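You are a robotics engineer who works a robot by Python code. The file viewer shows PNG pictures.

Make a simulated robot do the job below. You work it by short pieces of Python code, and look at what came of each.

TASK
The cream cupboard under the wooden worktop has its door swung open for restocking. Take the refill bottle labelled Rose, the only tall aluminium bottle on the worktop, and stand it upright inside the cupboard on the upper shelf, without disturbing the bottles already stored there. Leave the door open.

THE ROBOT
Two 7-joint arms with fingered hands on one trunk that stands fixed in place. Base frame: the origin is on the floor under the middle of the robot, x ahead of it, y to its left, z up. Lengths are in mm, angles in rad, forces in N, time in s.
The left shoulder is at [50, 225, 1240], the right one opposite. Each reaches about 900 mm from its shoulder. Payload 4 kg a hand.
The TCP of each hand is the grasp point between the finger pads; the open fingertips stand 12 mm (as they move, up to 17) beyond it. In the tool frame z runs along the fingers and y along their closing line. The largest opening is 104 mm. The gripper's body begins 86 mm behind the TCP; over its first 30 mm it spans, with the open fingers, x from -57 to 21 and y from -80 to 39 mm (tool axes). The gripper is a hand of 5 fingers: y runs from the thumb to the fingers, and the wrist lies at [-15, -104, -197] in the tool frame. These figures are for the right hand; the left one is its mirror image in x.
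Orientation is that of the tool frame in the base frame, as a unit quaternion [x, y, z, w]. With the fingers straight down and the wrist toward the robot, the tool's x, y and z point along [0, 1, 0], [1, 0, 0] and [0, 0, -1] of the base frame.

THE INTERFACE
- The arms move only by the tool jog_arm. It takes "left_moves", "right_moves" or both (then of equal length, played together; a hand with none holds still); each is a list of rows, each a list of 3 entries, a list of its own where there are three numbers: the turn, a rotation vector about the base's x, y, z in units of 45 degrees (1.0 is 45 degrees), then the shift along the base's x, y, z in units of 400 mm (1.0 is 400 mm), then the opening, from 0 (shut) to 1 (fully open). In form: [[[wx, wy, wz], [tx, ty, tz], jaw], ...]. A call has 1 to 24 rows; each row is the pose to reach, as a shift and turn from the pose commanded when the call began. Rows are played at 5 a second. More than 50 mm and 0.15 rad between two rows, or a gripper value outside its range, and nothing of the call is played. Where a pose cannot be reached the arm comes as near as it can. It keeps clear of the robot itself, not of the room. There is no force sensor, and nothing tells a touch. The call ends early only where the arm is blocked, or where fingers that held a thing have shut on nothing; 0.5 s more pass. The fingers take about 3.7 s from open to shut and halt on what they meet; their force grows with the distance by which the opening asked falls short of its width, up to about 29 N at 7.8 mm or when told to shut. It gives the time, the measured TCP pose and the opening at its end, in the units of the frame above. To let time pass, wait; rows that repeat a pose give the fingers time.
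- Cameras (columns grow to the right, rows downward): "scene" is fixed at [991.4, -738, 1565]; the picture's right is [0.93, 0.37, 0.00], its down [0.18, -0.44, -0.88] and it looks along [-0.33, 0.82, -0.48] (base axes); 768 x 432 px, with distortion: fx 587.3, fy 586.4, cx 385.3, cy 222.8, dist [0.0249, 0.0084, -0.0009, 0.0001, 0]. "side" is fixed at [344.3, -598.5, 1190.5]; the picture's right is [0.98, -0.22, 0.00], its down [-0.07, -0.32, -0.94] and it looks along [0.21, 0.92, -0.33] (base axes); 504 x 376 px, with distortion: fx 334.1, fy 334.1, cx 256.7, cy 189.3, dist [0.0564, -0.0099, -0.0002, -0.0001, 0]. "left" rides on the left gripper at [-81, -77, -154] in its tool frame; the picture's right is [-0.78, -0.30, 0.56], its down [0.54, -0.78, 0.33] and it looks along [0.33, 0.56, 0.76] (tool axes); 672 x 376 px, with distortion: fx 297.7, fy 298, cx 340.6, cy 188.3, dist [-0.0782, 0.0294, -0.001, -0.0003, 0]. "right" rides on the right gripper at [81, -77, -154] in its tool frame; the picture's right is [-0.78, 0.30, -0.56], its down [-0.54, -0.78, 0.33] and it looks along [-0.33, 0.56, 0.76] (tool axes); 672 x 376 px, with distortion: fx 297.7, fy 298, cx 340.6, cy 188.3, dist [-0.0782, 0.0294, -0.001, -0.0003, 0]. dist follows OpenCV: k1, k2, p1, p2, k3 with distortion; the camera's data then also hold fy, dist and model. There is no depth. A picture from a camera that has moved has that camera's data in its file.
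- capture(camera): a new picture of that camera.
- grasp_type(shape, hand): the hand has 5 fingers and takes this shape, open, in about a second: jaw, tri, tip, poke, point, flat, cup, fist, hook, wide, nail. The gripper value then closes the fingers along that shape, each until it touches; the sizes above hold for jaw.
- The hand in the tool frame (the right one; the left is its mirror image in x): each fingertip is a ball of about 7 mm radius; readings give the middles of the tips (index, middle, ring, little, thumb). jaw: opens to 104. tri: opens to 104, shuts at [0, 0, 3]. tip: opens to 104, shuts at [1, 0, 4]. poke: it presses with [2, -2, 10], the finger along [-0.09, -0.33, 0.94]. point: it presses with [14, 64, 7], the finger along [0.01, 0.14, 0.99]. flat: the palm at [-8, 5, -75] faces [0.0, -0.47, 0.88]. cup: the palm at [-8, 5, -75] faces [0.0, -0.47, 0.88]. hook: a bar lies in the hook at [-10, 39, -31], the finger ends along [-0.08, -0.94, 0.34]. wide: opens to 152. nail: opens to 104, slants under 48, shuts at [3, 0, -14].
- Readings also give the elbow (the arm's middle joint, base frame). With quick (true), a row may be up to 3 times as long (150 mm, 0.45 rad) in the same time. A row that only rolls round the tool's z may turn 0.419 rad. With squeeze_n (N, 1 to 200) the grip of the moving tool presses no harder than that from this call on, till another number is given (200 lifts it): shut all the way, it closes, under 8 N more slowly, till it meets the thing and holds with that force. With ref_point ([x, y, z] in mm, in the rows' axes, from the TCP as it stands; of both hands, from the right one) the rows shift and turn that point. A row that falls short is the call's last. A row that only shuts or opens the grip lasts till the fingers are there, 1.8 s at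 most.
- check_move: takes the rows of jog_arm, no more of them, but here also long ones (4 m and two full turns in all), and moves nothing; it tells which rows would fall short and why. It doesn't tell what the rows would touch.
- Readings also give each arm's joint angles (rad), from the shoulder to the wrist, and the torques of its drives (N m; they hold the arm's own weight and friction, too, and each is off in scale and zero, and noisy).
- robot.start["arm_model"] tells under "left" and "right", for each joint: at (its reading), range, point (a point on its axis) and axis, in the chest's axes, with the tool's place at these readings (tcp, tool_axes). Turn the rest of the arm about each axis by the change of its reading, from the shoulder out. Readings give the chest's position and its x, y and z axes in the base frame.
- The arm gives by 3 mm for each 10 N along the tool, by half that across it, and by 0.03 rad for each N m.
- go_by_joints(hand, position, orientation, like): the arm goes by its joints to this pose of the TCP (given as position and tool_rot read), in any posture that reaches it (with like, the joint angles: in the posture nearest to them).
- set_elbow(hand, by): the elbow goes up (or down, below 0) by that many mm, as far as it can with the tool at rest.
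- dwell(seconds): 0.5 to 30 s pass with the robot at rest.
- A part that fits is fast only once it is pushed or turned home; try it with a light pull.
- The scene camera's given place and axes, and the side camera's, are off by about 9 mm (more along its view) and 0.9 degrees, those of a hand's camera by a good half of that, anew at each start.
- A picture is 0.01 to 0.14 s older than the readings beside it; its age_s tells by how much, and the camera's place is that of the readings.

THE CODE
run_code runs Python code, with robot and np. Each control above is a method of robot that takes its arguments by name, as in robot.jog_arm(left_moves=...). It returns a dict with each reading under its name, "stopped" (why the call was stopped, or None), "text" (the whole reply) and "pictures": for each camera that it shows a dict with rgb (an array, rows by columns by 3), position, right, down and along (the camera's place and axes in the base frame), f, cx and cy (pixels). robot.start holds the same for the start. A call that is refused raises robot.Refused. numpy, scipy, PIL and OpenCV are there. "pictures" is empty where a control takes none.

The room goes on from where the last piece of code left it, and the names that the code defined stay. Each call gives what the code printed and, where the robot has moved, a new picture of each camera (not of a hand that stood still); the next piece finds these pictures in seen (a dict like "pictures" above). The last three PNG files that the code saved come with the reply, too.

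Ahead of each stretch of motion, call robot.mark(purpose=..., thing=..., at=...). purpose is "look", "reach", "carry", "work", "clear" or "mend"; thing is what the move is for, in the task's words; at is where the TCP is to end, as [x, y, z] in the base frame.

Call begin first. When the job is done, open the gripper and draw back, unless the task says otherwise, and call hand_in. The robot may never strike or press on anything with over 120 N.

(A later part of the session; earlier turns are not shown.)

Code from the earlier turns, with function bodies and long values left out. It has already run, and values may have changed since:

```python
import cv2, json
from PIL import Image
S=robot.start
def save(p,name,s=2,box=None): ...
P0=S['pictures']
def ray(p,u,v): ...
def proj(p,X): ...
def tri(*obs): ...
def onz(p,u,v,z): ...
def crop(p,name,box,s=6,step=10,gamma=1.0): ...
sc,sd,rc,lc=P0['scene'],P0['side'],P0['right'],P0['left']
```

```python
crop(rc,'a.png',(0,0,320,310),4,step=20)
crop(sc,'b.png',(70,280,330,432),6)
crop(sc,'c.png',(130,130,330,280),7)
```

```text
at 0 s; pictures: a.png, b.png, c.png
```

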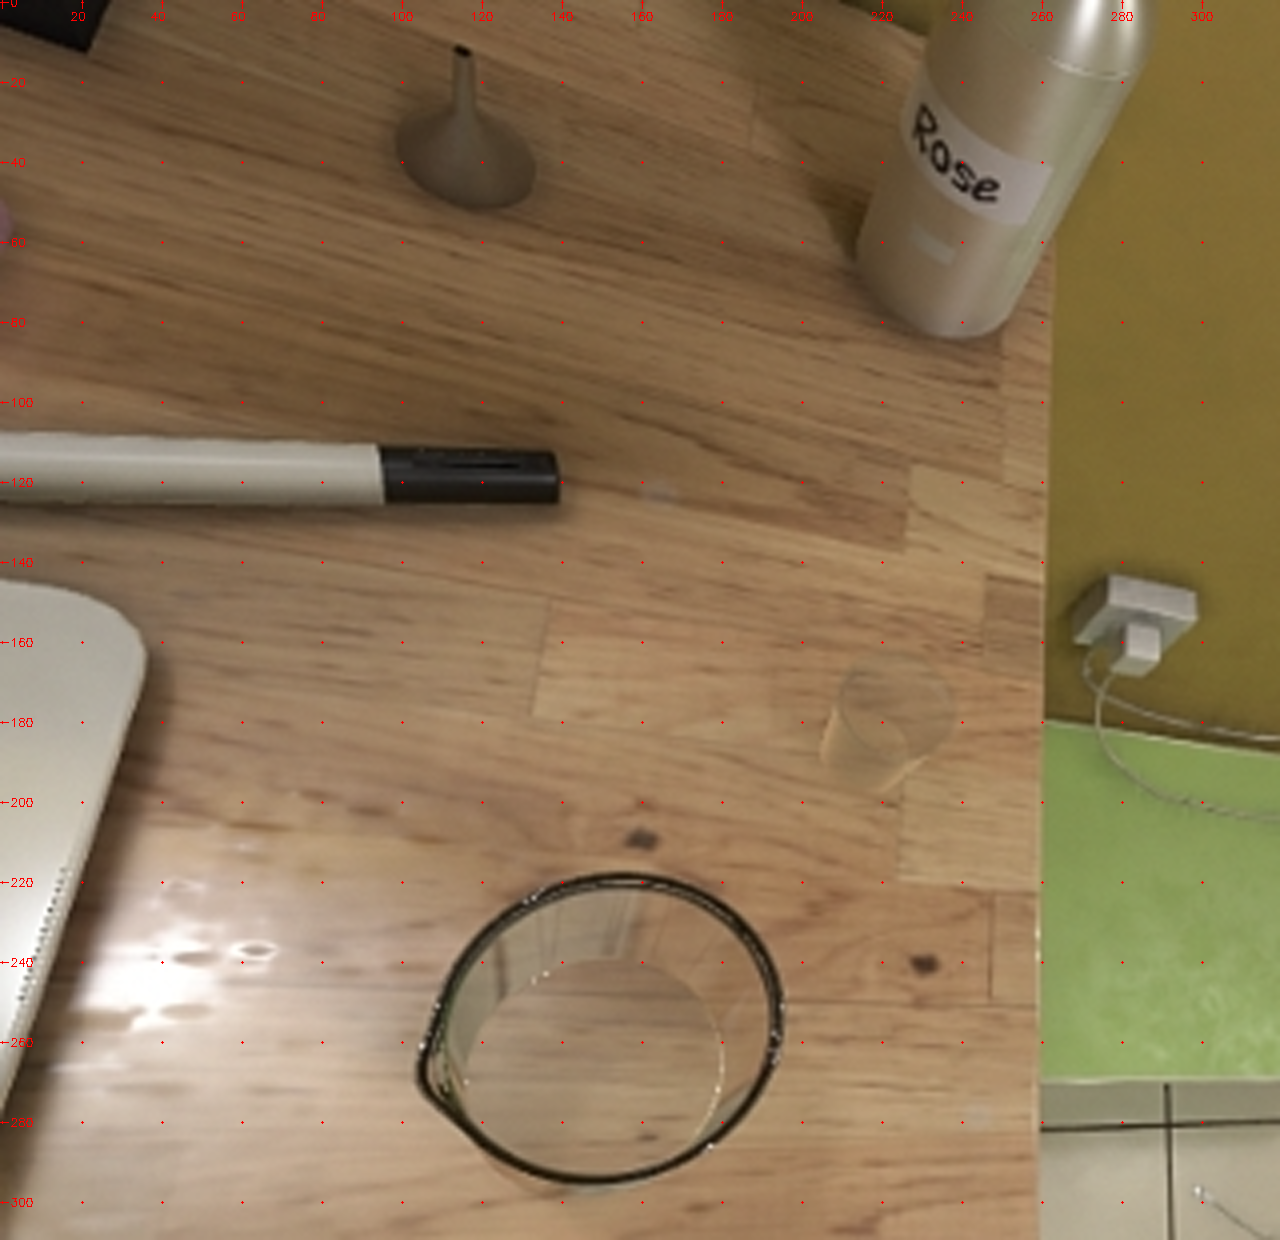

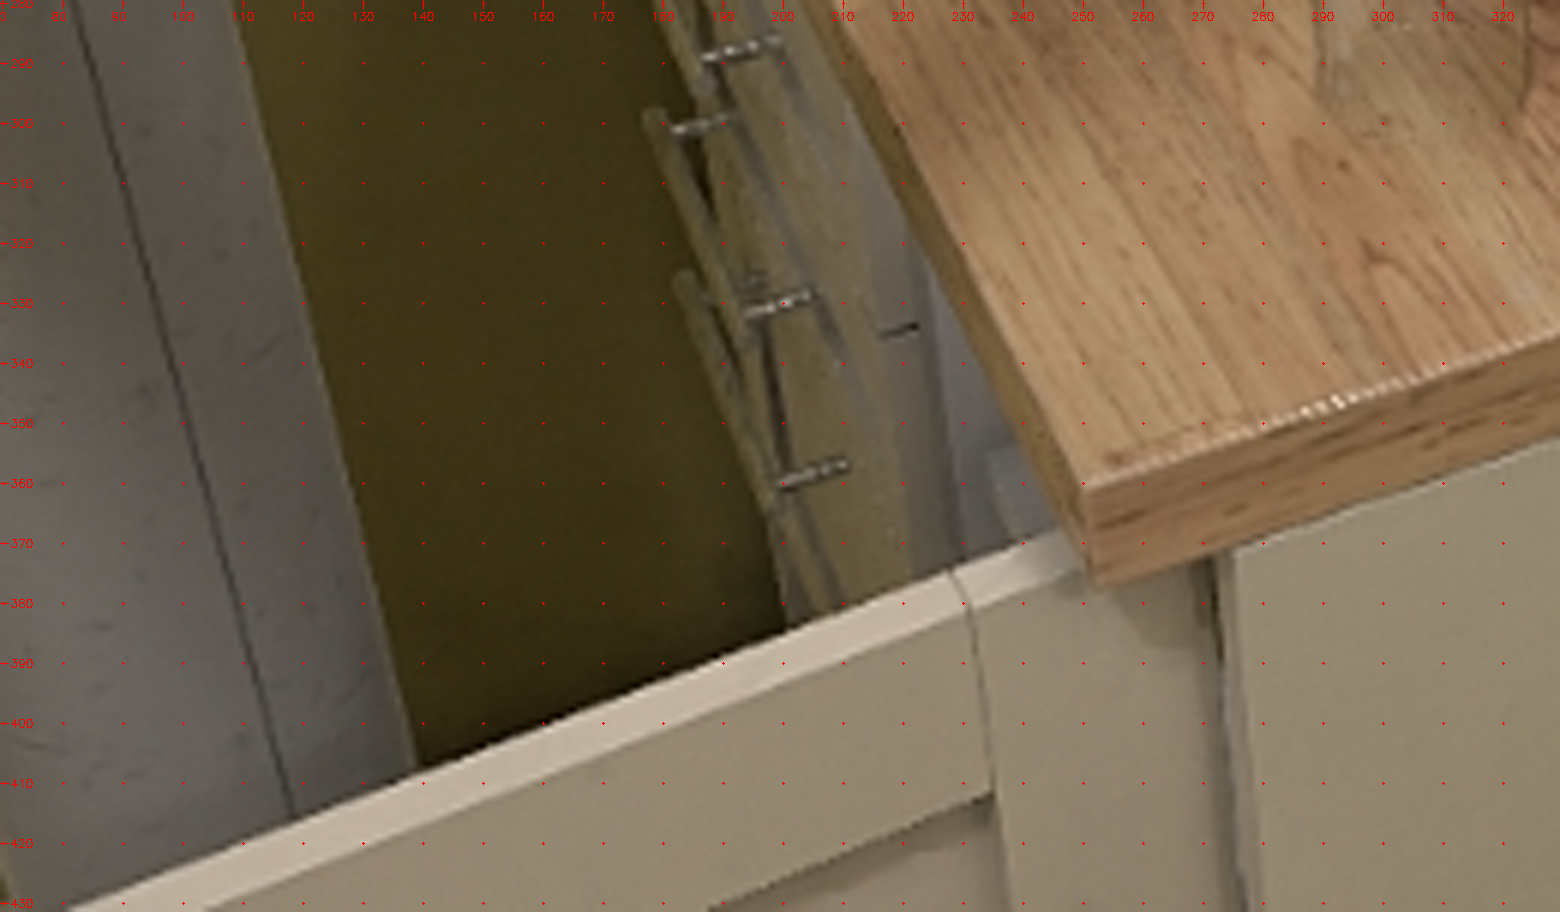

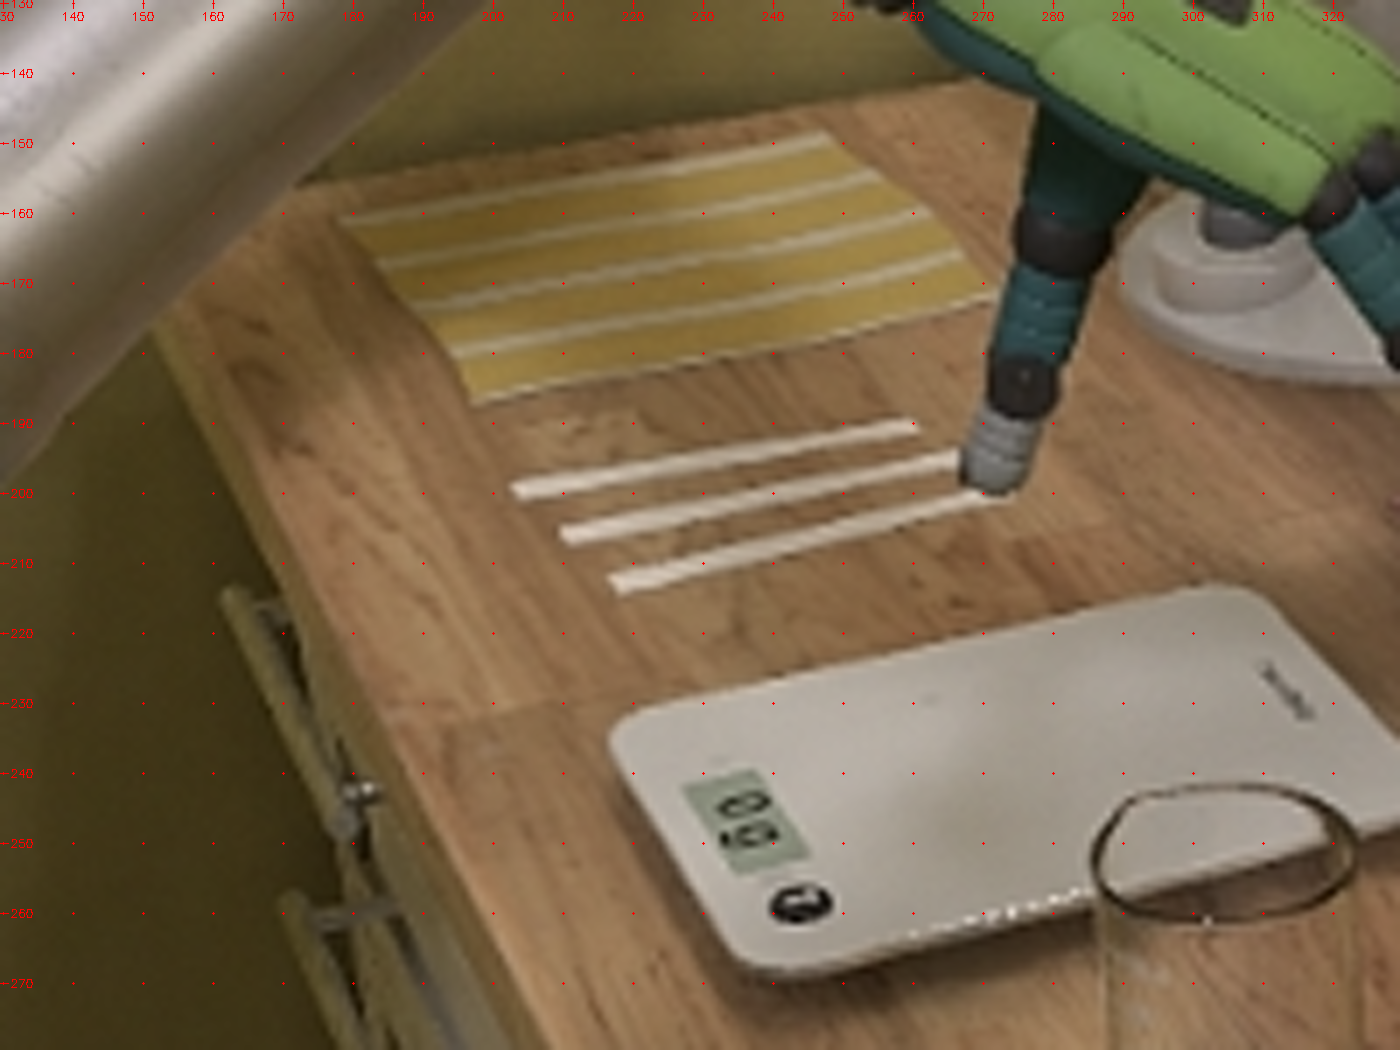

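```python
from scipy.spatial.transform import Rotation as Ro
from scipy.optimize import least_squares
def toolpose(r,h): return np.array(r[h+'_position'],float),Ro.from_quat(r[h+'_tool_rot']).as_matrix()
pr,Rr=toolpose(S,'right');pl,Rl=toolpose(S,'left')
tipsR=pr+np.array(S['right_fingertips'])@Rr.T; tipsL=pl+np.array(S['left_fingertips'])@Rl.T
for n,p in P0.items(): print(n,proj(p,tipsR).round(1).tolist(),proj(p,tipsL).round(1).tolist())
pts={
'fc':{'scene':(250.5,361),'side':(300.3,250.3)},
'fcl':{'scene':(252.5,377.8),'side':(299.8,269)},
'bc':{'scene':(538,267),'side':(367.2,165.5),'left':(459,7)},
'top':{'scene':(478.6,179.2),'side':(347,102)},
'funnel':{'scene':(422,218.7),'side':(287.6,153.5),'right':(115,12.2),'left':(460.5,108.3)},
'knot1':{'scene':(341,284.3),'side':(280,196.4),'right':(159.7,209.3)},
'knot2':{'scene':(344.5,313.8),'side':(312.8,207.5),'right':(230.6,240.5)},
'btn':{'scene':(243.9,258.6),'side':(194.7,197.9)},
'pinkA':{'scene':(349,221.8),'side':(239,165.5),'left':(516.5,210)},
'pinkB':{'scene':(328,201),'side':(208,160.3),'left':(462.5,287.5)},
'pinkC':{'scene':(373.3,216),'side':(250.7,160.3),'left':(472.7,187)},
'blkC':{'scene':(417.3,204.7),'side':(267.3,152.8),'left':(405.7,154.5)},
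'pen':{'scene':(368,248.3),'side':(269.8,177),'right':(94.8,118.2),'left':(560,152.5)},
'blkbot':{'scene':(398,221),'right':(21.5,13)},
'text':{'scene':(313.3,228.3),'side':(217.5,175),'left':(568,267.5)},
'shelfc':{'scene':(234,355.5),'side':(144,322)},
}
known=[('scene',tipsR[4],(271.3,195.7)),('side',tipsR[4],(288.4,90.3)),('side',tipsR[0],(332,88.3)),('side',tipsR[1],(340.3,89.8)),('side',tipsR[2],(347.2,87.5)),('side',tipsR[3],(354,76.5)),('scene',tipsR[2],(347.5,202))]
names=list(P0)
def adj(p,d):
    R=Ro.from_rotvec(d[3:]).as_matrix();q=dict(p)
    q['position']=np.array(p['position'])+d[:3]
    for k in('right','down','along'): q[k]=R@np.array(p[k])
    return q
pn=list(pts)
X0=np.array([tri(*[(P0[c],*uv) for c,uv in pts[k].items()])[0] for k in pn])
def res(x):
    C={n:adj(P0[n],x[6*i:6*i+6]) for i,n in enumerate(names)}
    X=dict(zip(pn,x[24:].reshape(-1,3)));r=[]
    for i,n in enumerate(names):
        s=1 if n in('scene','side') else .55
        r+=list(x[6*i:6*i+3]/(6*s))+list(x[6*i+3:6*i+6]/(np.radians(.55)*s))
    for k in pn:
        for c,uv in pts[k].items(): r+=list((proj(C[c],X[k])[0]-uv)/.6)
    for c,Y,uv in known: r+=list((proj(C[c],Y)[0]-uv)/1.)
    zs=np.array([X[k][2] for k in('fc','bc','knot1','knot2','blkbot')]);r+=list((zs-zs.mean())/.7)
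    r+=list((X['fc']-X['fcl'])[:2]/1)
    return np.array(r)
sol=least_squares(res,np.r_[np.zeros(24),X0.ravel()],x_scale=np.r_[np.tile([1,1,1,.001,.001,.001],4),np.ones(X0.size)],loss='soft_l1')
D={n:sol.x[6*i:6*i+6] for i,n in enumerate(names)}
C={n:adj(P0[n],D[n]) for n in names}
for n in names: print(n,D[n][:3].round(1),np.degrees(D[n][3:]).round(2))
X=dict(zip(pn,sol.x[24:].reshape(-1,3)))
for k in pn: print(k,X[k].round(1),[(proj(C[c],X[k])[0]-uv).round(1).tolist() for c,uv in pts[k].items()])
print([(proj(C[c],Y)[0]-uv).round(1).tolist() for c,Y,uv in known])
```

```text
scene [[356.0, 192.4], [356.7, 198.3], [356.5, 200.2], [354.2, 193.2], [281.6, 194.4]] [[366.1, 101.2], [366.5, 99.7], [367.1, 95.9], [365.6, 85.6], [313.1, 100.5]]
right [[356.1, 171.9], [373.1, 184.3], [393.3, 193.7], [424.2, 198.9], [307.3, 341.4]] [[-39667.7, -33769.0], [-65823.6, -55409.1], [-151054.7, -128100.1], [-1654762.3, -1456257.9], [-4146622900774.8, -2060408869620.0]]
left [[18072.5, -11451.2], [28180.0, -18138.8], [61434.3, -40698.4], [381328.1, -266091.2], [69373739.7, -24724980.0]] [[327.9, 173.1], [312.1, 185.4], [292.3, 194.4], [261.7, 199.3], [378.0, 342.7]]
side [[332.9, 85.7], [340.7, 86.9], [348.1, 84.3], [354.7, 73.3], [289.0, 87.3]] [[224.8, 73.7], [222.1, 74.3], [219.5, 72.9], [216.0, 65.9], [186.3, 73.4]]
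scene [0.4 1.9 3.4] [ 0.22 -0.66 -0.57]
right [ 1.4  1.6 -2.1] [-0.02 -0.06  0.27]
left [-0.8  1.  -2.1] [ 0.14  0.08 -0.24]
side [2.2 0.2 4.5] [ 0.05 -0.03  0.07]
fc [ 529.2 -126.6  911.3] [[-0.2, -0.1], [0.2, -0.2]]
fcl [ 529.3 -126.6  874.7] [[-0.0, 0.1], [-0.1, -0.1]]
bc [923.4 340.8 911.3] [[-0.1, -0.5], [0.3, -0.0], [0.1, -0.0]]
top [ 796.3  271.2 1116.6] [[-0.0, -0.0], [0.0, 0.0]]
funnel [661.9 362.2 960. ] [[-0.0, 0.1], [0.2, -0.1], [-0.2, 0.1], [-0.1, -0.2]]
knot1 [573.2 127.3 911.7] [[-0.1, 0.1], [1.9, 0.1], [-0.3, -0.0]]
knot2 [619.   43.7 911.7] [[-0.2, 0.1], [-0.1, 0.3], [0.1, -0.2]]
btn [365.7 109.6 932.2] [[0.0, 0.1], [-0.1, -0.1]]
pinkA [505.  318.6 942.4] [[-0.0, -0.2], [1.0, 0.1], [0.0, 0.2]]
pinkB [417.1 392.6 943.8] [[0.1, -0.1], [-1.0, 0.2], [0.0, -0.2]]
pinkC [545.3 364.9 942.9] [[0.1, -0.3], [-0.2, 0.4], [0.0, -0.1]]
blkC [620.5 456.8 942.8] [[0.1, 0.1], [-0.3, -0.0], [0.0, -0.1]]
pen [576.5 257.6 923. ] [[-0.0, -0.1], [-0.3, -0.5], [0.6, 0.0], [-0.1, 0.5]]
blkbot [588.4 415.  911.8] [[0.3, 0.5], [-0.1, 0.1]]
text [435.2 279.4 930.5] [[-0.0, 0.1], [-0.1, -0.1], [-0.0, -0.0]]
shelfc [208.4 231.4 526.7] [[0.0, 0.2], [-0.1, -0.2]]
[[0.9, 0.0], [-0.2, 0.1], [0.2, 0.3], [-0.4, 0.0], [0.1, -0.2], [-0.2, -0.1], [-0.1, 0.0]]
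at 0 s; pictures: none, as the robot has not moved
```

```python
O=X['fc'].copy();O[2]=0
dv=X['bc']-X['fc'];dv[2]=0;dv/=np.linalg.norm(dv);lv=np.array([-dv[1],dv[0],0]);RC=np.array([dv,lv,[0,0,1]]).T
def toC(p): return ((np.array(p,float)-O)@RC).round(1)
def toB(c): return np.array(c,float)@RC.T+O
print('angle',np.degrees(np.arctan2(dv[1],dv[0])))
ZT=911.5;ZS=527
cs,cd,cr,cl=C['scene'],C['side'],C['right'],C['left']
def onplane(p,u,v,ax,val):
    o,d=ray(p,u,v);o=(o-O)@RC;d=d@RC;return (o+d*(val-o[ax])/d[ax]).round(1)
print('front edge',toC(onz(cs,183,231,ZT)),toC(onz(cd,120,208,ZT)))
print('shelf edge',toC(onz(cd,144,322,ZS)),toC(onz(cd,221,355,ZS)),'side',toC(onz(cd,188,284,ZS)))
print('alcohol front',toC(onz(cd,207,314,ZS)),'L/R',toC(onz(cd,192.5,305,ZS)),toC(onz(cd,223.7,303,ZS)))
print('b2 front',toC(onz(cd,247,320.5,ZS)),'L',toC(onz(cd,237.3,313,ZS)))
print('lower edge',onplane(cd,203,354,1,476),onplane(cd,187,375,1,476))
print('left wall front',onplane(cd,127,230,1,476),onplane(cd,146,372,1,476))
for z in(870,):
  print('door',[toC(onz(cs,u,v,z)).tolist() for u,v in[(228,374),(231,380.5),(81,430.5),(104,431)]],[toC(onz(cd,u,v,z)).tolist() for u,v in[(281,266),(208.5,375),(225,375)]])
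print('bottle',toC(X['top']),'base front',toC(onz(cs,469.5,279,ZT)),toC(onz(cd,341,176.5,ZT)),toC(onz(cr,234,83.5,ZT)))
print('beaker top',toC(tri((cs,304.5,251),(cr,152,256.5))[0]),'cup top',toC(tri((cs,374,276),(cr,224,176),(cd,314.3,178))[0]))
for k in('funnel','pen','pinkA','pinkC','blkC','btn','text'):print(k,toC(X[k]))
print('wall shelf',onplane(cs,568,26,0,612),onplane(cs,510,113,0,612))
z=onplane(cs,568,26,0,612)[2];print(toC(onz(cs,453,37,z)))
print('fan base',toC(tri((cs,327,167),(cd,169,151))[0]))
# bottle width
for c,(a,b) in ((cs,((456.3,240),(489.5,240))),(cd,((331,150),(354,150))),(cr,((220,46),(260,62)))):
    o,d1=ray(c,*a);_,d2=ray(c,*b)
    B=X['top'][:2]
    print([round(float(np.cross(d[:2]/np.linalg.norm(d[:2]),B-o[:2])),1) for d in(d1,d2)])
crop(sc,'a.png',(0,0,400,432),3,step=20)
crop(sd,'b.png',(0,60,200,376),4,step=20,gamma=.8)
```

```text
angle 49.863592925687776
front edge [ -3.1 489.6 911.5] [ -7.4 417.9 911.5]
shelf edge [ 66.2 475.1 527. ] [ 66.8 217.9 527. ] side [263.5 477.6 527. ]
alcohol front [172.6 335.9 527. ] L/R [185.3 398.3 527. ] [235.9 319.1 527. ]
b2 front [202.3 219.  527. ] L [216.4 259.3 527. ]
lower edge [318.  476.  186.3] [223.3 476.  179.2]
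left wall front [ 50.8 476.  819.5] [ 53.1 476.  359.7]
door [[-32.0, 33.2, 870.0], [-31.9, 15.8, 870.0], [-255.3, 18.4, 870.0], [-225.9, 1.1, 870.0]] [[0.5, 35.0, 870.0], [-242.9, 18.9, 870.0], [-234.6, 2.3, 870.0]]
bottle [ 476.3   52.3 1116.6] base front [458.   28.  911.5] [452.5  44.7 911.5] [446.5  48.8 911.5]
beaker top [ 151.8  134.5 1005.4] cup top [260.6  64.4 957.5]
funnel [459.3 213.7 960. ]
pen [324.2 211.5 923. ]
pinkA [324.8 305.6 942.4]
pinkC [386.1 304.6 942.9]
blkC [504.9 306.3 942.8]
btn [ 75.2 277.3 932.2]
text [249.8 333.6 930.5]
wall shelf [ 612.    21.7 1387.1] [ 612.   141.6 1199.6]
[ 381.2   30.9 1387.1]
fan base [423.  654.1 926.4]
[-32.3, 32.5]
[-32.3, 31.2]
[-30.3, 32.4]
at 0 s; pictures: a.png, b.png
```

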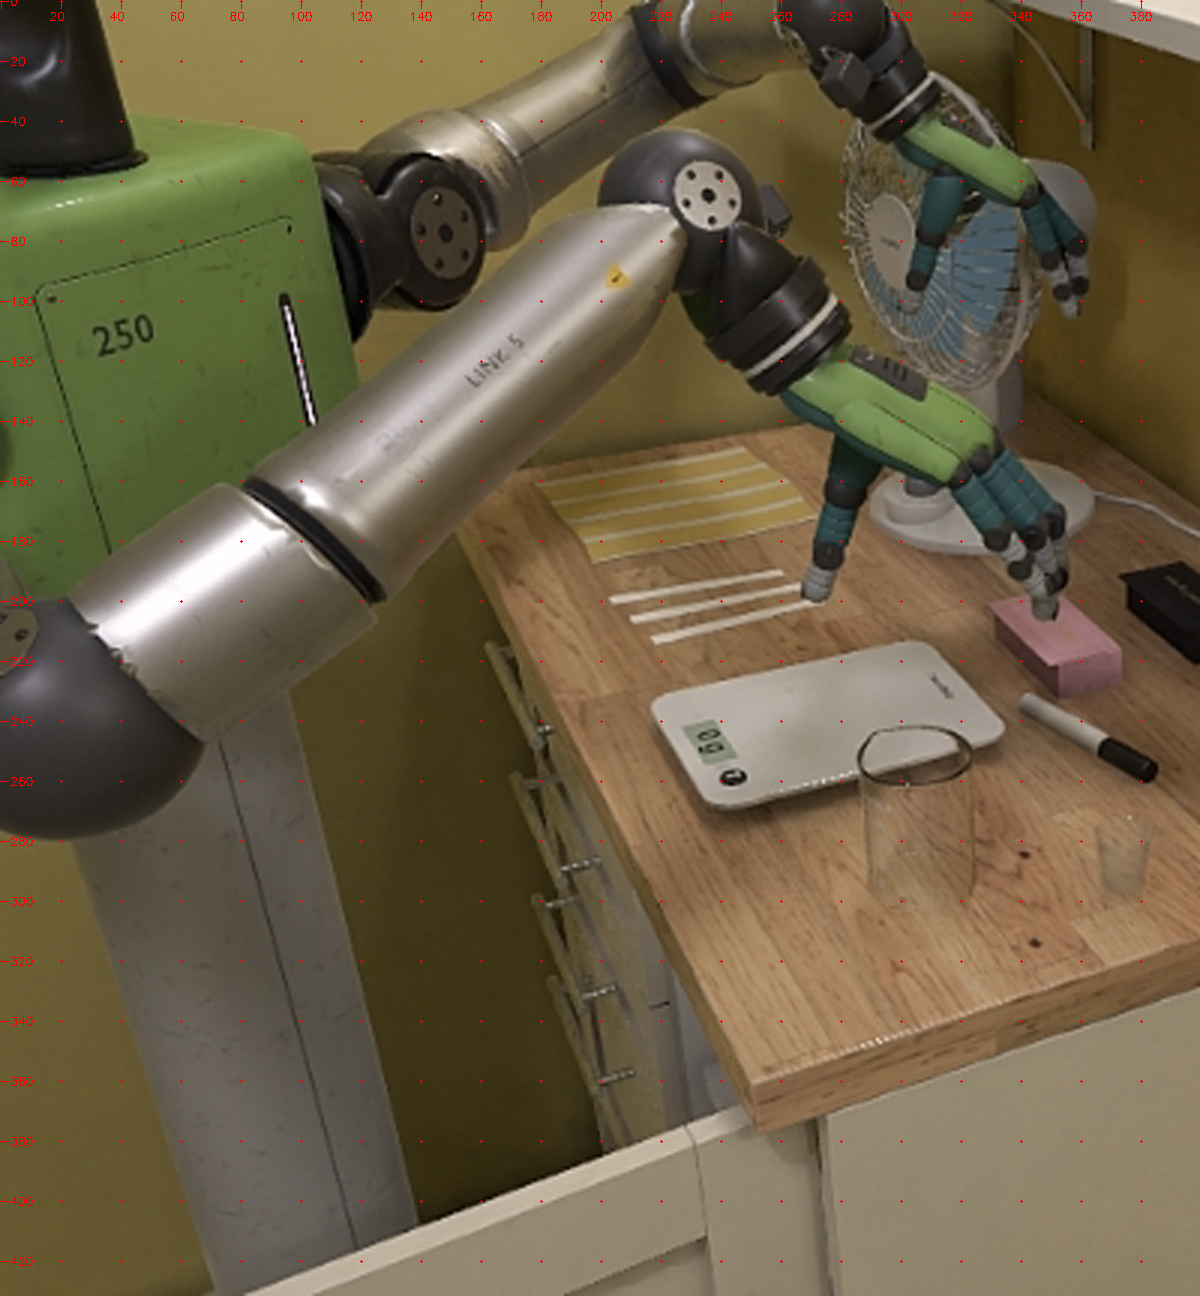

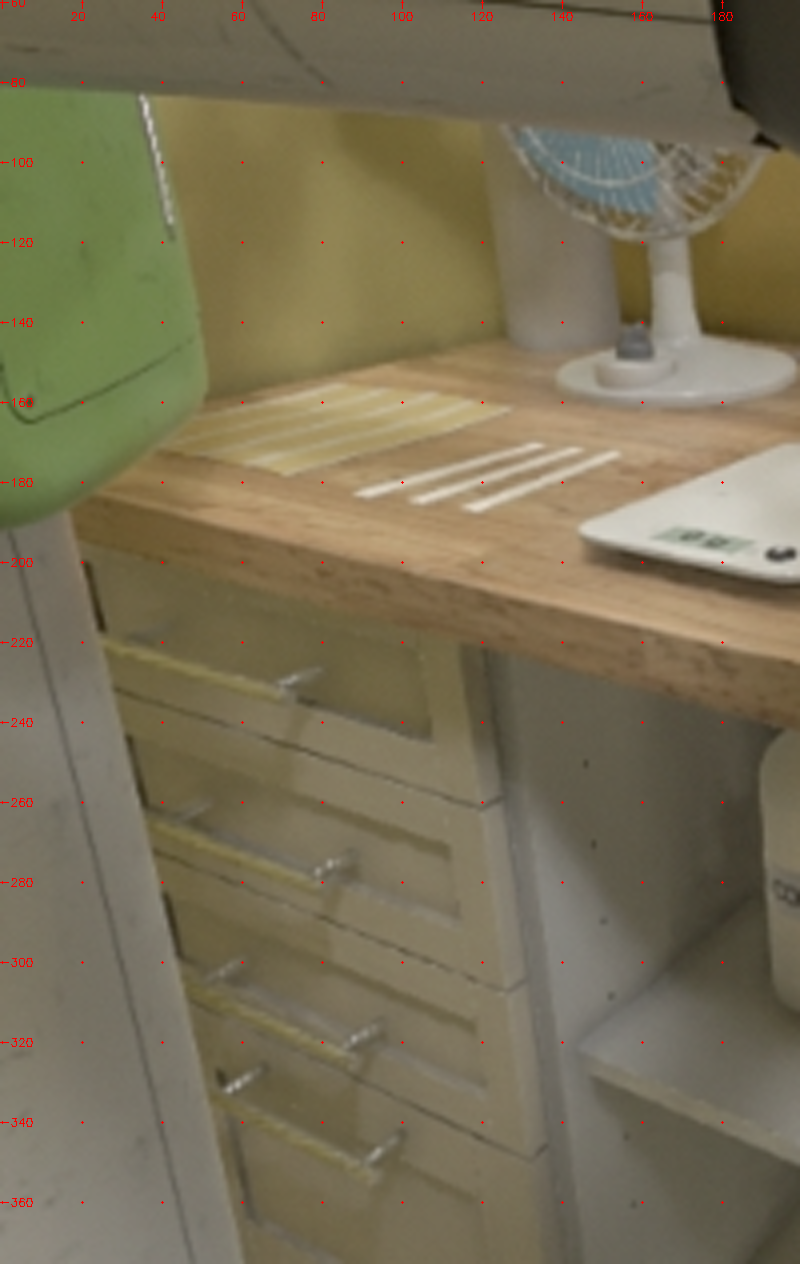

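```python
AM=S['arm_model'];CH=np.array([0,0,1240.])
def rotm(a,t):
    K=np.array([[0,-a[2],a[1]],[a[2],0,-a[0]],[-a[1],a[0],0]]);return np.eye(3)+np.sin(t)*K+(1-np.cos(t))*K@K
AMn={h:dict(at=np.array(AM[h]['at']),pt=np.array(AM[h]['point'])+CH,ax=np.array([np.array(a)/np.linalg.norm(a) for a in AM[h]['axis']]),tcp=np.array(AM[h]['tcp'])+CH,R=Ro.from_matrix(np.array(AM[h]['tool_axes']).T).as_matrix(),rg=np.array(AM[h]['range'])) for h in AM}
def fk(h,q):
    m=AMn[h];R=np.eye(3);t=np.zeros(3);P=[];A=[]
    for i in range(7):
        P.append(R@m['pt'][i]+t);A.append(R@m['ax'][i])
        Ri=rotm(m['ax'][i],q[i]-m['at'][i]);ti=m['pt'][i]-Ri@m['pt'][i]
        t=R@ti+t;R=R@Ri
    return R@m['tcp']+t,R@m['R'],np.array(P),np.array(A)
def ik(h,p,R,q0,it=60):
    q=np.array(q0,float);rg=AMn[h]['rg']
    for _ in range(it):
        pp,RR,P,A=fk(h,q)
        e=np.r_[(p-pp)/300,Ro.from_matrix(R@RR.T).as_rotvec()]
        if np.linalg.norm(e)<1e-4:break
        J=np.vstack([np.cross(A,pp-P).T/300,A.T])
        for _2 in range(2):
            dq=J.T@np.linalg.solve(J@J.T+1e-3*np.eye(6),e)
            bad=((q<=rg[:,0]+1e-6)&(dq<0))|((q>=rg[:,1]-1e-6)&(dq>0))
            if not bad.any():break
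            J[:,bad]=0
        n=np.abs(dq).max()
        if n>.3:dq*=.3/n
        q=np.clip(q+dq,rg[:,0],rg[:,1])
    return q,np.linalg.norm(e[:3])*300,np.linalg.norm(e[3:])
def sideR(h,yaw,tilt):
    yaw,tilt=np.radians([yaw,tilt])
    z=np.array([np.cos(yaw)*np.cos(tilt),np.sin(yaw)*np.cos(tilt),-np.sin(tilt)])
    y=np.array([np.sin(yaw),-np.cos(yaw),0])*(1 if h=='right' else -1)
    return np.array([np.cross(y,z),y,z]).T
def sdbox(p,lo,hi):
    lo=np.array(lo);hi=np.array(hi);q=np.abs(p-(lo+hi)/2)-(hi-lo)/2
    return np.linalg.norm(np.maximum(q,0),axis=1)+np.minimum(q.max(1),0)
def sdcyl(p,c,r,z0,z1):
    q=np.c_[np.linalg.norm(p[:,:2]-c,axis=1)-r,np.abs(p[:,2]-(z0+z1)/2)-(z1-z0)/2]
    return np.linalg.norm(np.maximum(q,0),axis=1)+np.minimum(q.max(1),0)
def env(pB):
    p=(pB-O)@RC
    return {'top':sdbox(p,[-5,0,874],[612,950,912]),'ceil':sdbox(p,[45,0,850],[612,950,880]),'lwall':sdbox(p,[-5,476,0],[612,950,880]),'rwall':sdbox(p,[40,0,0],[612,35,880]),
    'door':sdbox(p,[-480,-45,80],[45,38,873]),'shelf':sdbox(p,[66,0,508],[612,480,527]),'wall':612-p[:,0],'lroom':950-p[:,1],'wshelf':sdbox(p,[375,15,1385],[612,950,1415]),
    'brk':sdbox(p,[480,125,1280],[612,160,1390]),'brk2':sdbox(p,[570,125,1195],[612,160,1390]),
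    'beaker':sdcyl(p,[152,134.5],42,911,1006),'cup':sdcyl(p,[261,64],20,911,958),'funnel':sdcyl(p,[459,214],21,911,961),'boxes':sdbox(p,[320,300,911],[510,430,945]),
    'scale':sdbox(p,[50,255,911],[275,425,933]),'pen':sdbox(p,[305,160,911],[340,295,932]),'fan':sdcyl(p,[423,654],135,911,1310),
    'alc':sdcyl(p,[210,359],47,527,800),'b2':sdcyl(p,[230,230],33,527,750),'b3':sdcyl(p,[215,105],45,527,780)}
def body(pB): return {'chest':sdbox(pB,[-90,-135,1010],[80,135,1300])-20,'col':sdbox(pB,[-75,-75,0],[75,75,1000])}
def armsph(h,q):
    p,R,P,A=fk(h,q);s=1 if h=='right' else -1;L=[]
    for t in np.linspace(.3,1,6):L.append((*(P[1]+(P[3]-P[1])*t),62 if t<1 else 70))
    for t in np.linspace(.1,1,9):L.append((*(P[3]+(P[5]-P[3])*t),60 if t<.45 else 52))
    for t in (40,70,100):L.append((*(P[5]+R@np.array([0,.6,.8])*t),44))
    return np.vstack([np.array(L),handsph(h,p,R)])
HS=np.array([[81,-77,-154,30],[0,-15,-95,26],[-33,-15,-95,26],[2,20,-85,23],[-35,20,-85,23],[8,48,-62,16],[-17,48,-62,16],[-43,45,-66,16],[8,60,-30,14],[-17,60,-30,14],[-44,60,-25,14],[6,60,2,10],[-11,60,2,10],[-28,60,0,10],[0,-45,-75,24],[0,-55,-40,14],[0,-58,-18,11],[0,-60,2,9]],float)
def handsph(h,p,R):
    H=HS.copy()
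    if h=='left':H[:,0]*=-1
    return np.c_[H[:,:3]@R.T+p,H[:,3]]
def clear(Sp,f=env,n=3):
    r=[(round(float((d-Sp[:,3]).min())),k,int((d-Sp[:,3]).argmin())) for k,d in f(Sp[:,:3]).items()];return sorted(r)[:n]
rng=np.random.default_rng(0)
BOT=np.array([796.3,271.2,ZT])
def best(h,axis,zb,hh,yaws,tilts,n=10):
    out=[]
    for yaw in yaws:
        for tl in tilts:
            R=sideR(h,yaw,tl);p=np.array([axis[0],axis[1],zb+hh])+R[:,2]*10;b=None;emin=1e9
            for i in range(n):
                rg=AMn[h]['rg'];q,e,er=ik(h,p,R,rng.uniform(rg[:,0],rg[:,1])*.6,40);emin=min(emin,e+300*er)
                if e<1 and er<.01:
                    Sp=armsph(h,q);c=min(clear(Sp)[0],clear(Sp,body)[0])
                    if b is None or c>b[0]:b=(c,q.round(2))
            print(h,yaw,tl,round(emin),b)
best('right',BOT,ZT,135,[61],[0,15],4)
best('left',toB([130,215,0]),ZS,125,[-50,-30,-10,10,30],[0,20],8)
best('right',toB([130,215,0]),ZS,120,[50,65,80],[10,20],5)
```

```text
right 61 0 43 None
right 61 15 29 None
left -50 0 0 ((-47, 'chest', 3), array([-0.05, -0.26,  0.47,  0.85, -0.92,  0.95,  1.95]))
left -50 20 0 ((-46, 'chest', 3), array([-0.23, -0.24,  0.22,  1.24,  2.06, -0.45, -1.07]))
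left -30 0 0 ((-19, 'chest', 3), array([-0.1 , -0.11, -0.18,  0.82,  0.38,  0.91,  1.2 ]))
left -30 20 0 ((-18, 'lwall', 11), array([-0.23, -0.04, -0.3 ,  1.21,  1.  ,  0.54,  0.44]))
left -10 0 0 ((-27, 'top', 5), array([ 0.08, -0.09, -0.7 ,  0.62,  1.26,  1.33,  0.87]))
left -10 20 0 ((-36, 'chest', 3), array([-0.16, -0.17, -0.33,  1.08,  1.22,  0.9 ,  0.3 ]))
left 10 0 13 None
left 10 20 0 ((-42, 'chest', 3), array([ 0.06, -0.18, -0.62,  0.83,  1.67,  1.41,  0.34]))
left 30 0 54 None
left 30 20 0 ((-33, 'chest', 1), array([ 0.51, -0.34, -1.68,  0.22, -0.07, -1.7 , -2.39]))
right 50 10 0 ((-14, 'chest', 1), array([ 0.39, -0.12, -1.76,  0.6 , -1.23, -1.13, -2.39]))
right 50 20 0 ((0, 'chest', 0), array([ 0.46, -0.03, -1.81,  0.84, -0.97, -1.12, -2.69]))
right 65 10 0 ((-8, 'chest', 2), array([ 0.2 , -0.04, -1.05,  0.7 ,  0.89,  0.7 ,  0.97]))
right 65 20 0 ((2, 'chest', 2), array([ 0.14,  0.02, -1.  ,  0.92,  1.18,  0.5 ,  0.52]))
right 80 10 0 ((9, 'chest', 0), array([ 0.41,  0.06, -1.51,  0.67,  1.04,  0.73,  1.2 ]))
right 80 20 0 ((12, 'chest', 0), array([ 0.22,  0.09, -1.02,  0.91,  0.64,  0.35,  1.06]))
at 0 s; pictures: none, as the robot has not moved
```

```python
from scipy.spatial.transform import Slerp
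from scipy.interpolate import CubicSpline, PchipInterpolator
cmd={'right':(pr.copy(),Rr.copy()),'left':(pl.copy(),Rl.copy())}
def row(h,p,R,j):
    p0,R0=cmd[h]
    return [(Ro.from_matrix(R@R0.T).as_rotvec()/(np.pi/4)).tolist(),((np.array(p)-p0)/400).tolist(),float(j)]
for yaw,tl in((61,15),(61,20)):
    R=sideR('right',yaw,tl);p=BOT+[0,0,130]+R[:,2]*8
    r=robot.check_move(right_moves=[row('right',p,R,1)]);print(r)
R=sideR('left',-15,20);p=BOT+[0,0,120]+R[:,2]*10
print(robot.check_move(left_moves=[row('left',p,R,1)]))
crop(sc,'a.png',(260,0,440,200),5,step=10,gamma=.8)
# top of the cylindrical part
def hline(c,u,v,ctr,r):
    o,d=ray(c,u,v);a=d[:2]@d[:2];b=2*d[:2]@(o[:2]-ctr[:2]);cc=np.sum((o[:2]-ctr[:2])**2)-r*r
    t=(-b-np.sqrt(b*b-4*a*cc))/2/a;return (o+t*d)[2]
print('cyl top',hline(cs,474,215.7,BOT,32)-ZT,hline(cd,346,126.4,BOT,32)-ZT,hline(cr,272,18,BOT,32)-ZT)
print('fan hub',[onplane(cs,297,79,1,l) for l in(620,654,690)])
print('fan bottom',[onplane(cd,163,119.5,1,l) for l in(620,654,690)],'right',[onplane(cd,191,96,0,d) for d in(350,380,410)])
```

```text
{'stopped': None, 'text': "right hand would fall short: row 1 (row 1: the arm would meet the robot's body; short by 31.0 mm and 0.122 rad; no clear posture reaches the last pose from here)\nright fingertips at the last pose, as now bent (base frame): [[853.0, 254.0, 1044.0], [853.0, 251.0, 1027.0], [849.0, 244.0, 1012.0], [836.0, 225.0, 1002.0], [750.0, 309.0, 1038.0]]", 'right hand would fall short': "row 1 (row 1: the arm would meet the robot's body; short by 31.0 mm and 0.122 rad; no clear posture reaches the last pose from here)", 'right fingertips at the last pose, as now bent (base frame)': [[853.0, 254.0, 1044.0], [853.0, 251.0, 1027.0], [849.0, 244.0, 1012.0], [836.0, 225.0, 1002.0], [750.0, 309.0,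 1038.0]], 'pictures': {}}
{'stopped': None, 'text': "right hand would fall short: row 1 (row 1: the arm would meet the robot's body; short by 33.0 mm and 0.122 rad; no clear posture reaches the last pose from here)\nright fingertips at the last pose, as now bent (base frame): [[853.0, 255.0, 1043.0], [852.0, 250.0, 1027.0], [847.0, 241.0, 1012.0], [835.0, 222.0, 1005.0], [750.0, 308.0, 1038.0]]", 'right hand would fall short': "row 1 (row 1: the arm would meet the robot's body; short by 33.0 mm and 0.122 rad; no clear posture reaches the last pose from here)", 'right fingertips at the last pose, as now bent (base frame)': [[853.0, 255.0, 1043.0], [852.0, 250.0, 1027.0], [847.0, 241.0, 1012.0], [835.0, 222.0, 1005.0], [750.0, 308.0, 1038.0]], 'pictures': {}}
{'stopped': None, 'text': 'left hand would fall short: row 1 (row 1: joint 1, 7 at its end (1 is at the shoulder); short by 108.0 mm and 0.367 rad; another posture of the arm reaches the last pose)\nleft fingertips at the last pose, as now bent (base frame): [[825.0, 324.0, 1033.0], [821.0, 326.0, 1017.0], [812.0, 330.0, 1002.0], [789.0, 333.0, 994.0], [792.0, 212.0, 1028.0]]', 'left hand would fall short': 'row 1 (row 1: joint 1, 7 at its end (1 is at the shoulder); short by 108.0 mm and 0.367 rad; another posture of the arm reaches the last pose)', 'left fingertips at the last pose, as now bent (base frame)': [[825.0, 324.0, 1033.0], [821.0, 326.0, 1017.0], [812.0, 330.0, 1002.0], [789.0, 333.0, 994.0], [792.0, 212.0, 1028.0]], 'pictures': {}}
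cyl top 143.81018737359955 143.95239055194247 145.72453828409743
fan hub [array([ 339. ,  620. , 1187.4]), array([ 351.6,  654. , 1177.9]), array([ 364.9,  690. , 1167.9])]
fan bottom [array([ 369.6,  620. , 1047.3]), array([ 406.4,  654. , 1040.9]), array([ 445.3,  690. , 1034.2])] right [array([ 350. ,  484.5, 1126.9]), array([ 380. ,  508. , 1124.5]), array([ 410. ,  531.5, 1122. ])]
at 0 s; pictures: scene, side, a.png
```

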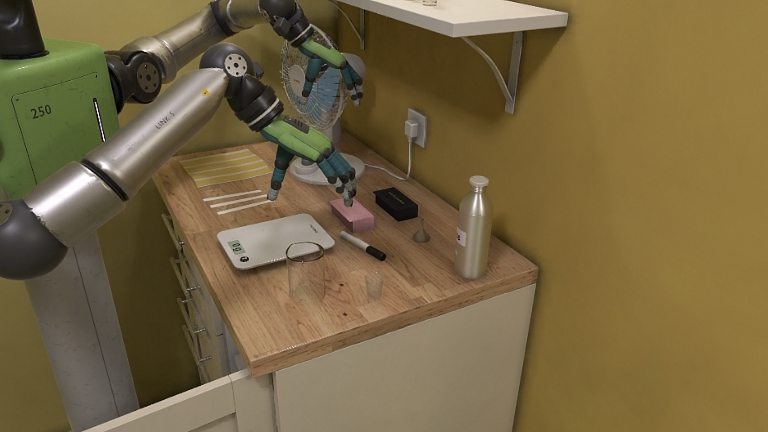

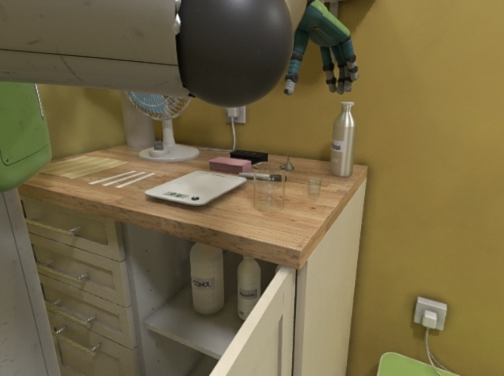

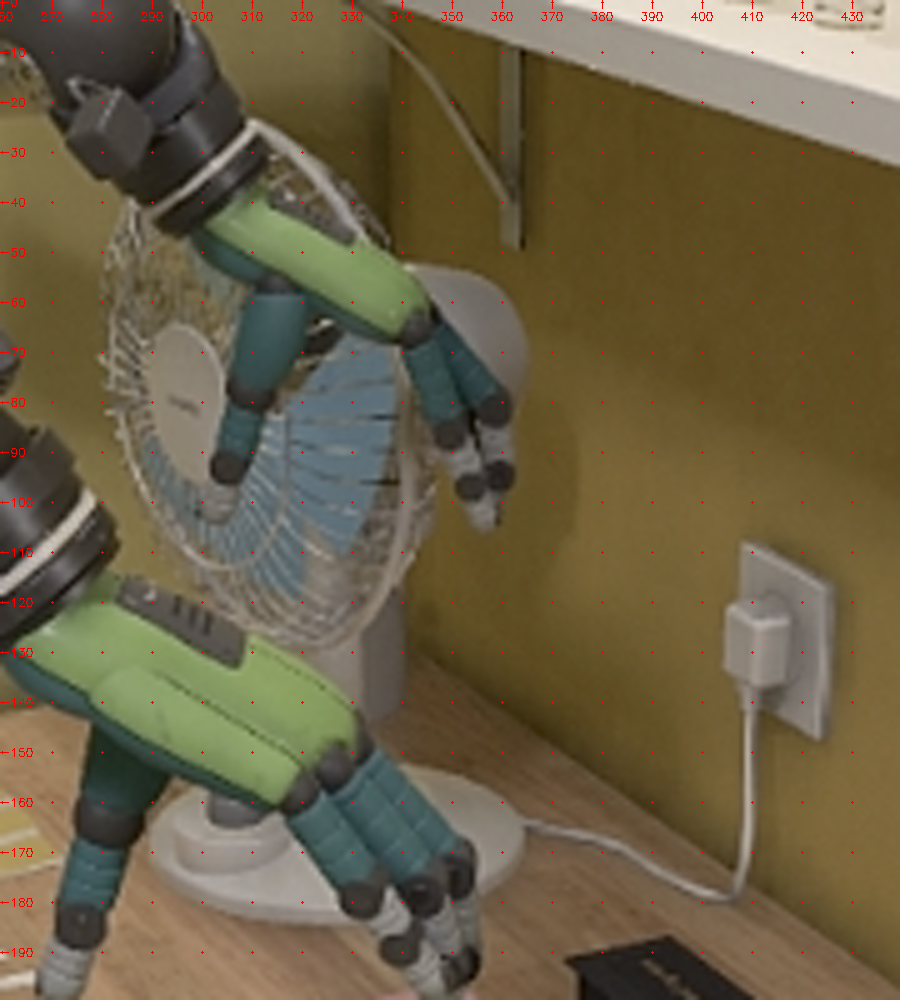

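```python
_env=env
def env(pB):
    e=_env(pB);p=(pB-O)@RC
    e['fan']=sdcyl(p[:,[1,2,0]],[654,1180],142,345,450)
    e['fanb']=sdcyl(p,[423,654],105,911,975)
    return e
def clear(Sp,f=None,n=3):
    f=f or env
    r=[(round(float((d-Sp[:,3]).min())),k,int((d-Sp[:,3]).argmin())) for k,d in f(Sp[:,:3]).items()];return sorted(r)[:n]
def swivel(h,q):
    _,_,P,_=fk(h,q);n=P[5]-P[1];n/=np.linalg.norm(n);e=P[3]-P[1];e-=n*(e@n)
    dn=np.array([0,0,-1.]);dn-=n*(dn@n);dn/=np.linalg.norm(dn);out=np.cross(n,dn)*(1 if h=='left' else -1)
    return np.degrees(np.arctan2(e@out,e@dn))
def iksw(h,p,R,q0,sw):
    rg=AMn[h]['rg']
    def f(q):
        pp,RR,_,_=fk(h,q);return np.r_[(p-pp)/300,Ro.from_matrix(R@RR.T).as_rotvec(),np.radians((swivel(h,q)-sw+180)%360-180)*.3]
    s=least_squares(f,np.clip(q0,rg[:,0]+1e-3,rg[:,1]-1e-3),bounds=(rg[:,0],rg[:,1]),max_nfev=60);return s.x,np.linalg.norm(s.fun)
def jpath(h,qa,qb,n=25):
    c=[min(clear(armsph(h,qa+(qb-qa)*t))[0]+(round(t,2),) for t in np.linspace(0,1,n))]
    ps=np.array([fk(h,qa+(qb-qa)*t)[0] for t in np.linspace(0,1,n)])
    u=ps[-1]-ps[0];L=np.linalg.norm(u);u/=L
    return c,'dev',round(np.linalg.norm(np.cross(ps-ps[0],u),axis=1).max()),'len',round(np.linalg.norm(np.diff(ps,axis=0),axis=1).sum()),round(L)
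qL=np.array(S['left_joint angles']);qR=np.array(S['right_joint angles'])
print('swivel now',swivel('left',qL),swivel('right',qR))
for yaw in(-45,-30,-15):
  for sw in(50,70,90,110,130):
    R=sideR('left',yaw,20);pg=BOT+[0,0,115]+R[:,2]*10;pp=pg-R[:,2]*100
    q,e=iksw('left',pp,R,[1,.5,-1,1.3,0,1,0],sw);q2,e2=iksw('left',pg,R,q,sw)
    print('L',yaw,sw,q.round(2),round(e,3),clear(armsph('left',q),n=1),clear(armsph('left',q2),n=1),jpath('left',qL,q))
MID=toB([360,85,ZT]);print(MID)
for yaw in(60,75,90):
  for sw in(50,70,90):
    R=sideR('right',yaw,22);pg=MID+[0,0,122]+R[:,2]*10;pp=pg-R[:,2]*100
    q,e=iksw('right',pp,R,[1,.2,-1,1.,0,1,0],sw);q2,e2=iksw('right',pg,R,q,sw)
    print('R',yaw,sw,q.round(2),q2.round(2),round(e2,3),clear(armsph('right',q),n=1),clear(armsph('right',q2),n=1),clear(armsph('right',q2),body,1),jpath('right',qR,q))
```

```text
swivel now 88.29639645209578 66.77348301101785
L -45 50 [ 0.6   0.75 -0.41  1.51  0.61 -0.56  1.63] 0.0 [(1, 'fan', 8)] [(37, 'fan', 5)] ([(-71, 'fan', 12, np.float64(0.58))], 'dev', 87, 'len', 398, 344)
L -45 70 [ 0.81  0.95 -0.82  1.51  0.46 -0.43  2.07] 0.0 [(-33, 'fan', 9)] [(-2, 'fan', 5)] ([(-68, 'fan', 12, np.float64(0.54))], 'dev', 98, 'len', 409, 344)
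L -45 90 [ 1.19  1.05 -1.41  1.51  0.14 -0.36  2.69] 0.0 [(-53, 'fan', 9)] [(-22, 'fan', 5)] ([(-65, 'fan', 12, np.float64(0.54))], 'dev', 115, 'len', 429, 344)
L -45 110 [ 1.48  1.05 -1.8   1.51  0.   -0.35  3.  ] 0.05 [(-52, 'fan', 9)] [(-28, 'fan', 5)] ([(-60, 'fan', 12, np.float64(0.5))], 'dev', 114, 'len', 428, 344)
L -45 130 [ 1.93  0.86 -2.55  1.51  2.61  0.47  0.8 ] 0.0 [(-37, 'fan', 7)] [(-8, 'fan', 5)] ([(-44, 'fan', 8, np.float64(0.92))], 'dev', 153, 'len', 515, 344)
L -30 50 [ 0.58  0.71 -0.48  1.68  0.05 -0.84  2.18] 0.0 [(30, 'fanb', 5)] [(50, 'fan', 5)] ([(-46, 'fan', 12, np.float64(0.58))], 'dev', 108, 'len', 416, 337)
L -30 70 [ 0.77  0.9  -0.96  1.66  2.86  0.79 -0.33] 0.141 [(4, 'fan', 8)] [(15, 'fan', 5)] ([(-46, 'fan', 12, np.float64(0.58))], 'dev', 116, 'len', 469, 342)
L -30 90 [ 1.16  1.   -1.51  1.65  2.86  0.79  0.01] 0.131 [(-24, 'fan', 5)] [(-12, 'fan', 5)] ([(-44, 'fan', 12, np.float64(0.54))], 'dev', 107, 'len', 440, 339)
L -30 110 [ 1.61  0.97 -2.11  1.65  2.86  0.79  0.34] 0.121 [(-35, 'fan', 5)] [(-24, 'fan', 5)] ([(-37, 'fan', 12, np.float64(0.5))], 'dev', 122, 'len', 459, 337)
L -30 130 [ 1.91  0.82 -2.57  1.65  2.86  0.8   0.66] 0.113 [(-27, 'fan', 5)] [(-11, 'fan', 5)] ([(-35, 'fan', 5, np.float64(0.83))], 'dev', 175, 'len', 553, 335)
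L -15 50 [ 0.63  0.59 -0.61  1.73  2.86  1.19 -0.71] 0.024 [(28, 'top', 5)] [(54, 'scale', 7)] ([(-32, 'fan', 12, np.float64(0.5))], 'dev', 164, 'len', 576, 336)
L -15 70 [ 0.75  0.71 -0.86  1.72  2.86  1.22 -0.48] 0.083 [(23, 'fan', 5)] [(39, 'fan', 5)] ([(-33, 'fan', 12, np.float64(0.5))], 'dev', 152, 'len', 541, 338)
L -15 90 [ 0.9   0.8  -1.13  1.71  2.86  1.23 -0.26] 0.145 [(0, 'fan', 5)] [(19, 'fan', 5)] ([(-32, 'fan', 12, np.float64(0.5))], 'dev', 140, 'len', 509, 338)
L -15 110 [ 1.09  0.87 -1.45  1.71  2.86  1.22 -0.03] 0.207 [(-18, 'fan', 5)] [(4, 'fan', 5)] ([(-31, 'fan', 12, np.float64(0.46))], 'dev', 130, 'len', 480, 337)
L -15 130 [ 1.35  0.9  -1.84  1.7   2.86  1.19  0.22] 0.267 [(-31, 'fan', 5)] [(-8, 'fan', 5)] ([(-31, 'fan', 5, np.float64(1.0))], 'dev', 126, 'len', 465, 335)
[696.3233142  203.37880893 911.5       ]
R 60 50 [ 0.92  0.17 -1.08  1.62 -0.05 -1.01  2.28] [ 0.99 -0.08 -1.14  1.18 -0.15 -0.83  2.38] 0.0 [(46, 'beaker', 20)] [(26, 'beaker', 16)] [(14, 'chest', 0)] ([(46, 'beaker', 20, np.float64(1.0))], 'dev', 24, 'len', 188, 179)
R 60 70 [ 1.15  0.25 -1.37  1.62  0.02 -1.01  2.58] [ 1.17 -0.02 -1.43  1.18 -0.04 -0.84  2.65] 0.0 [(46, 'beaker', 20)] [(26, 'beaker', 16)] [(23, 'chest', 0)] ([(46, 'beaker', 20, np.float64(1.0))], 'dev', 34, 'len', 196, 179)
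R 60 90 [ 1.4   0.26 -1.69  1.62  0.09 -1.    2.89] [ 1.35 -0.02 -1.72  1.18  0.07 -0.84  2.92] 0.0 [(46, 'beaker', 20)] [(26, 'beaker', 16)] [(27, 'chest', 0)] ([(46, 'beaker', 20, np.float64(1.0))], 'dev', 33, 'len', 195, 179)
R 75 50 [ 0.94  0.23 -0.99  1.5   0.35 -0.69  1.88] [ 1.   -0.01 -1.09  1.15  0.2  -0.55  2.  ] 0.0 [(61, 'beaker', 17)] [(28, 'beaker', 13)] [(21, 'chest', 0)] ([(61, 'beaker', 17, np.float64(1.0))], 'dev', 15, 'len', 186, 181)
R 75 70 [ 1.16  0.33 -1.31  1.5   0.29 -0.61  2.26] [ 1.17  0.05 -1.39  1.15  0.17 -0.52  2.38] 0.0 [(61, 'beaker', 17)] [(29, 'beaker', 15)] [(30, 'chest', 0)] ([(61, 'beaker', 17, np.float64(1.0))], 'dev', 31, 'len', 196, 181)
R 75 90 [ 1.4   0.35 -1.66  1.5   0.18 -0.55  2.7 ] [ 1.35  0.06 -1.7   1.15  0.11 -0.49  2.78] 0.0 [(61, 'beaker', 17)] [(29, 'beaker', 15)] [(33, 'chest', 0)] ([(61, 'beaker', 17, np.float64(1.0))], 'dev', 44, 'len', 209, 181)
R 90 50 [ 1.01  0.22 -0.94  1.25  1.1  -0.54  1.11] [ 1.04 -0.   -1.04  1.01  1.   -0.41  1.17] 0.0 [(90, 'beaker', 34)] [(42, 'beaker', 13)] [(23, 'chest', 0)] ([(86, 'beaker', 35, np.float64(0.75))], 'dev', 24, 'len', 200, 191)
R 90 70 [ 1.19  0.3  -1.28  1.25  1.19 -0.35  1.31] [ 1.19  0.06 -1.35  1.01  1.04 -0.26  1.44] 0.0 [(90, 'beaker', 34)] [(42, 'beaker', 14)] [(31, 'chest', 0)] ([(81, 'beaker', 35, np.float64(0.62))], 'dev', 20, 'len', 198, 191)
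R 90 90 [ 1.4   0.33 -1.63  1.25  1.15 -0.15  1.64] [ 1.35  0.07 -1.67  1.01  0.78 -0.12  2.02] 0.0 [(90, 'beaker', 34)] [(42, 'beaker', 14)] [(35, 'chest', 0)] ([(79, 'beaker', 35, np.float64(0.62))], 'dev', 18, 'len', 198, 191)
at 0 s; pictures: none, as the robot has not moved
```

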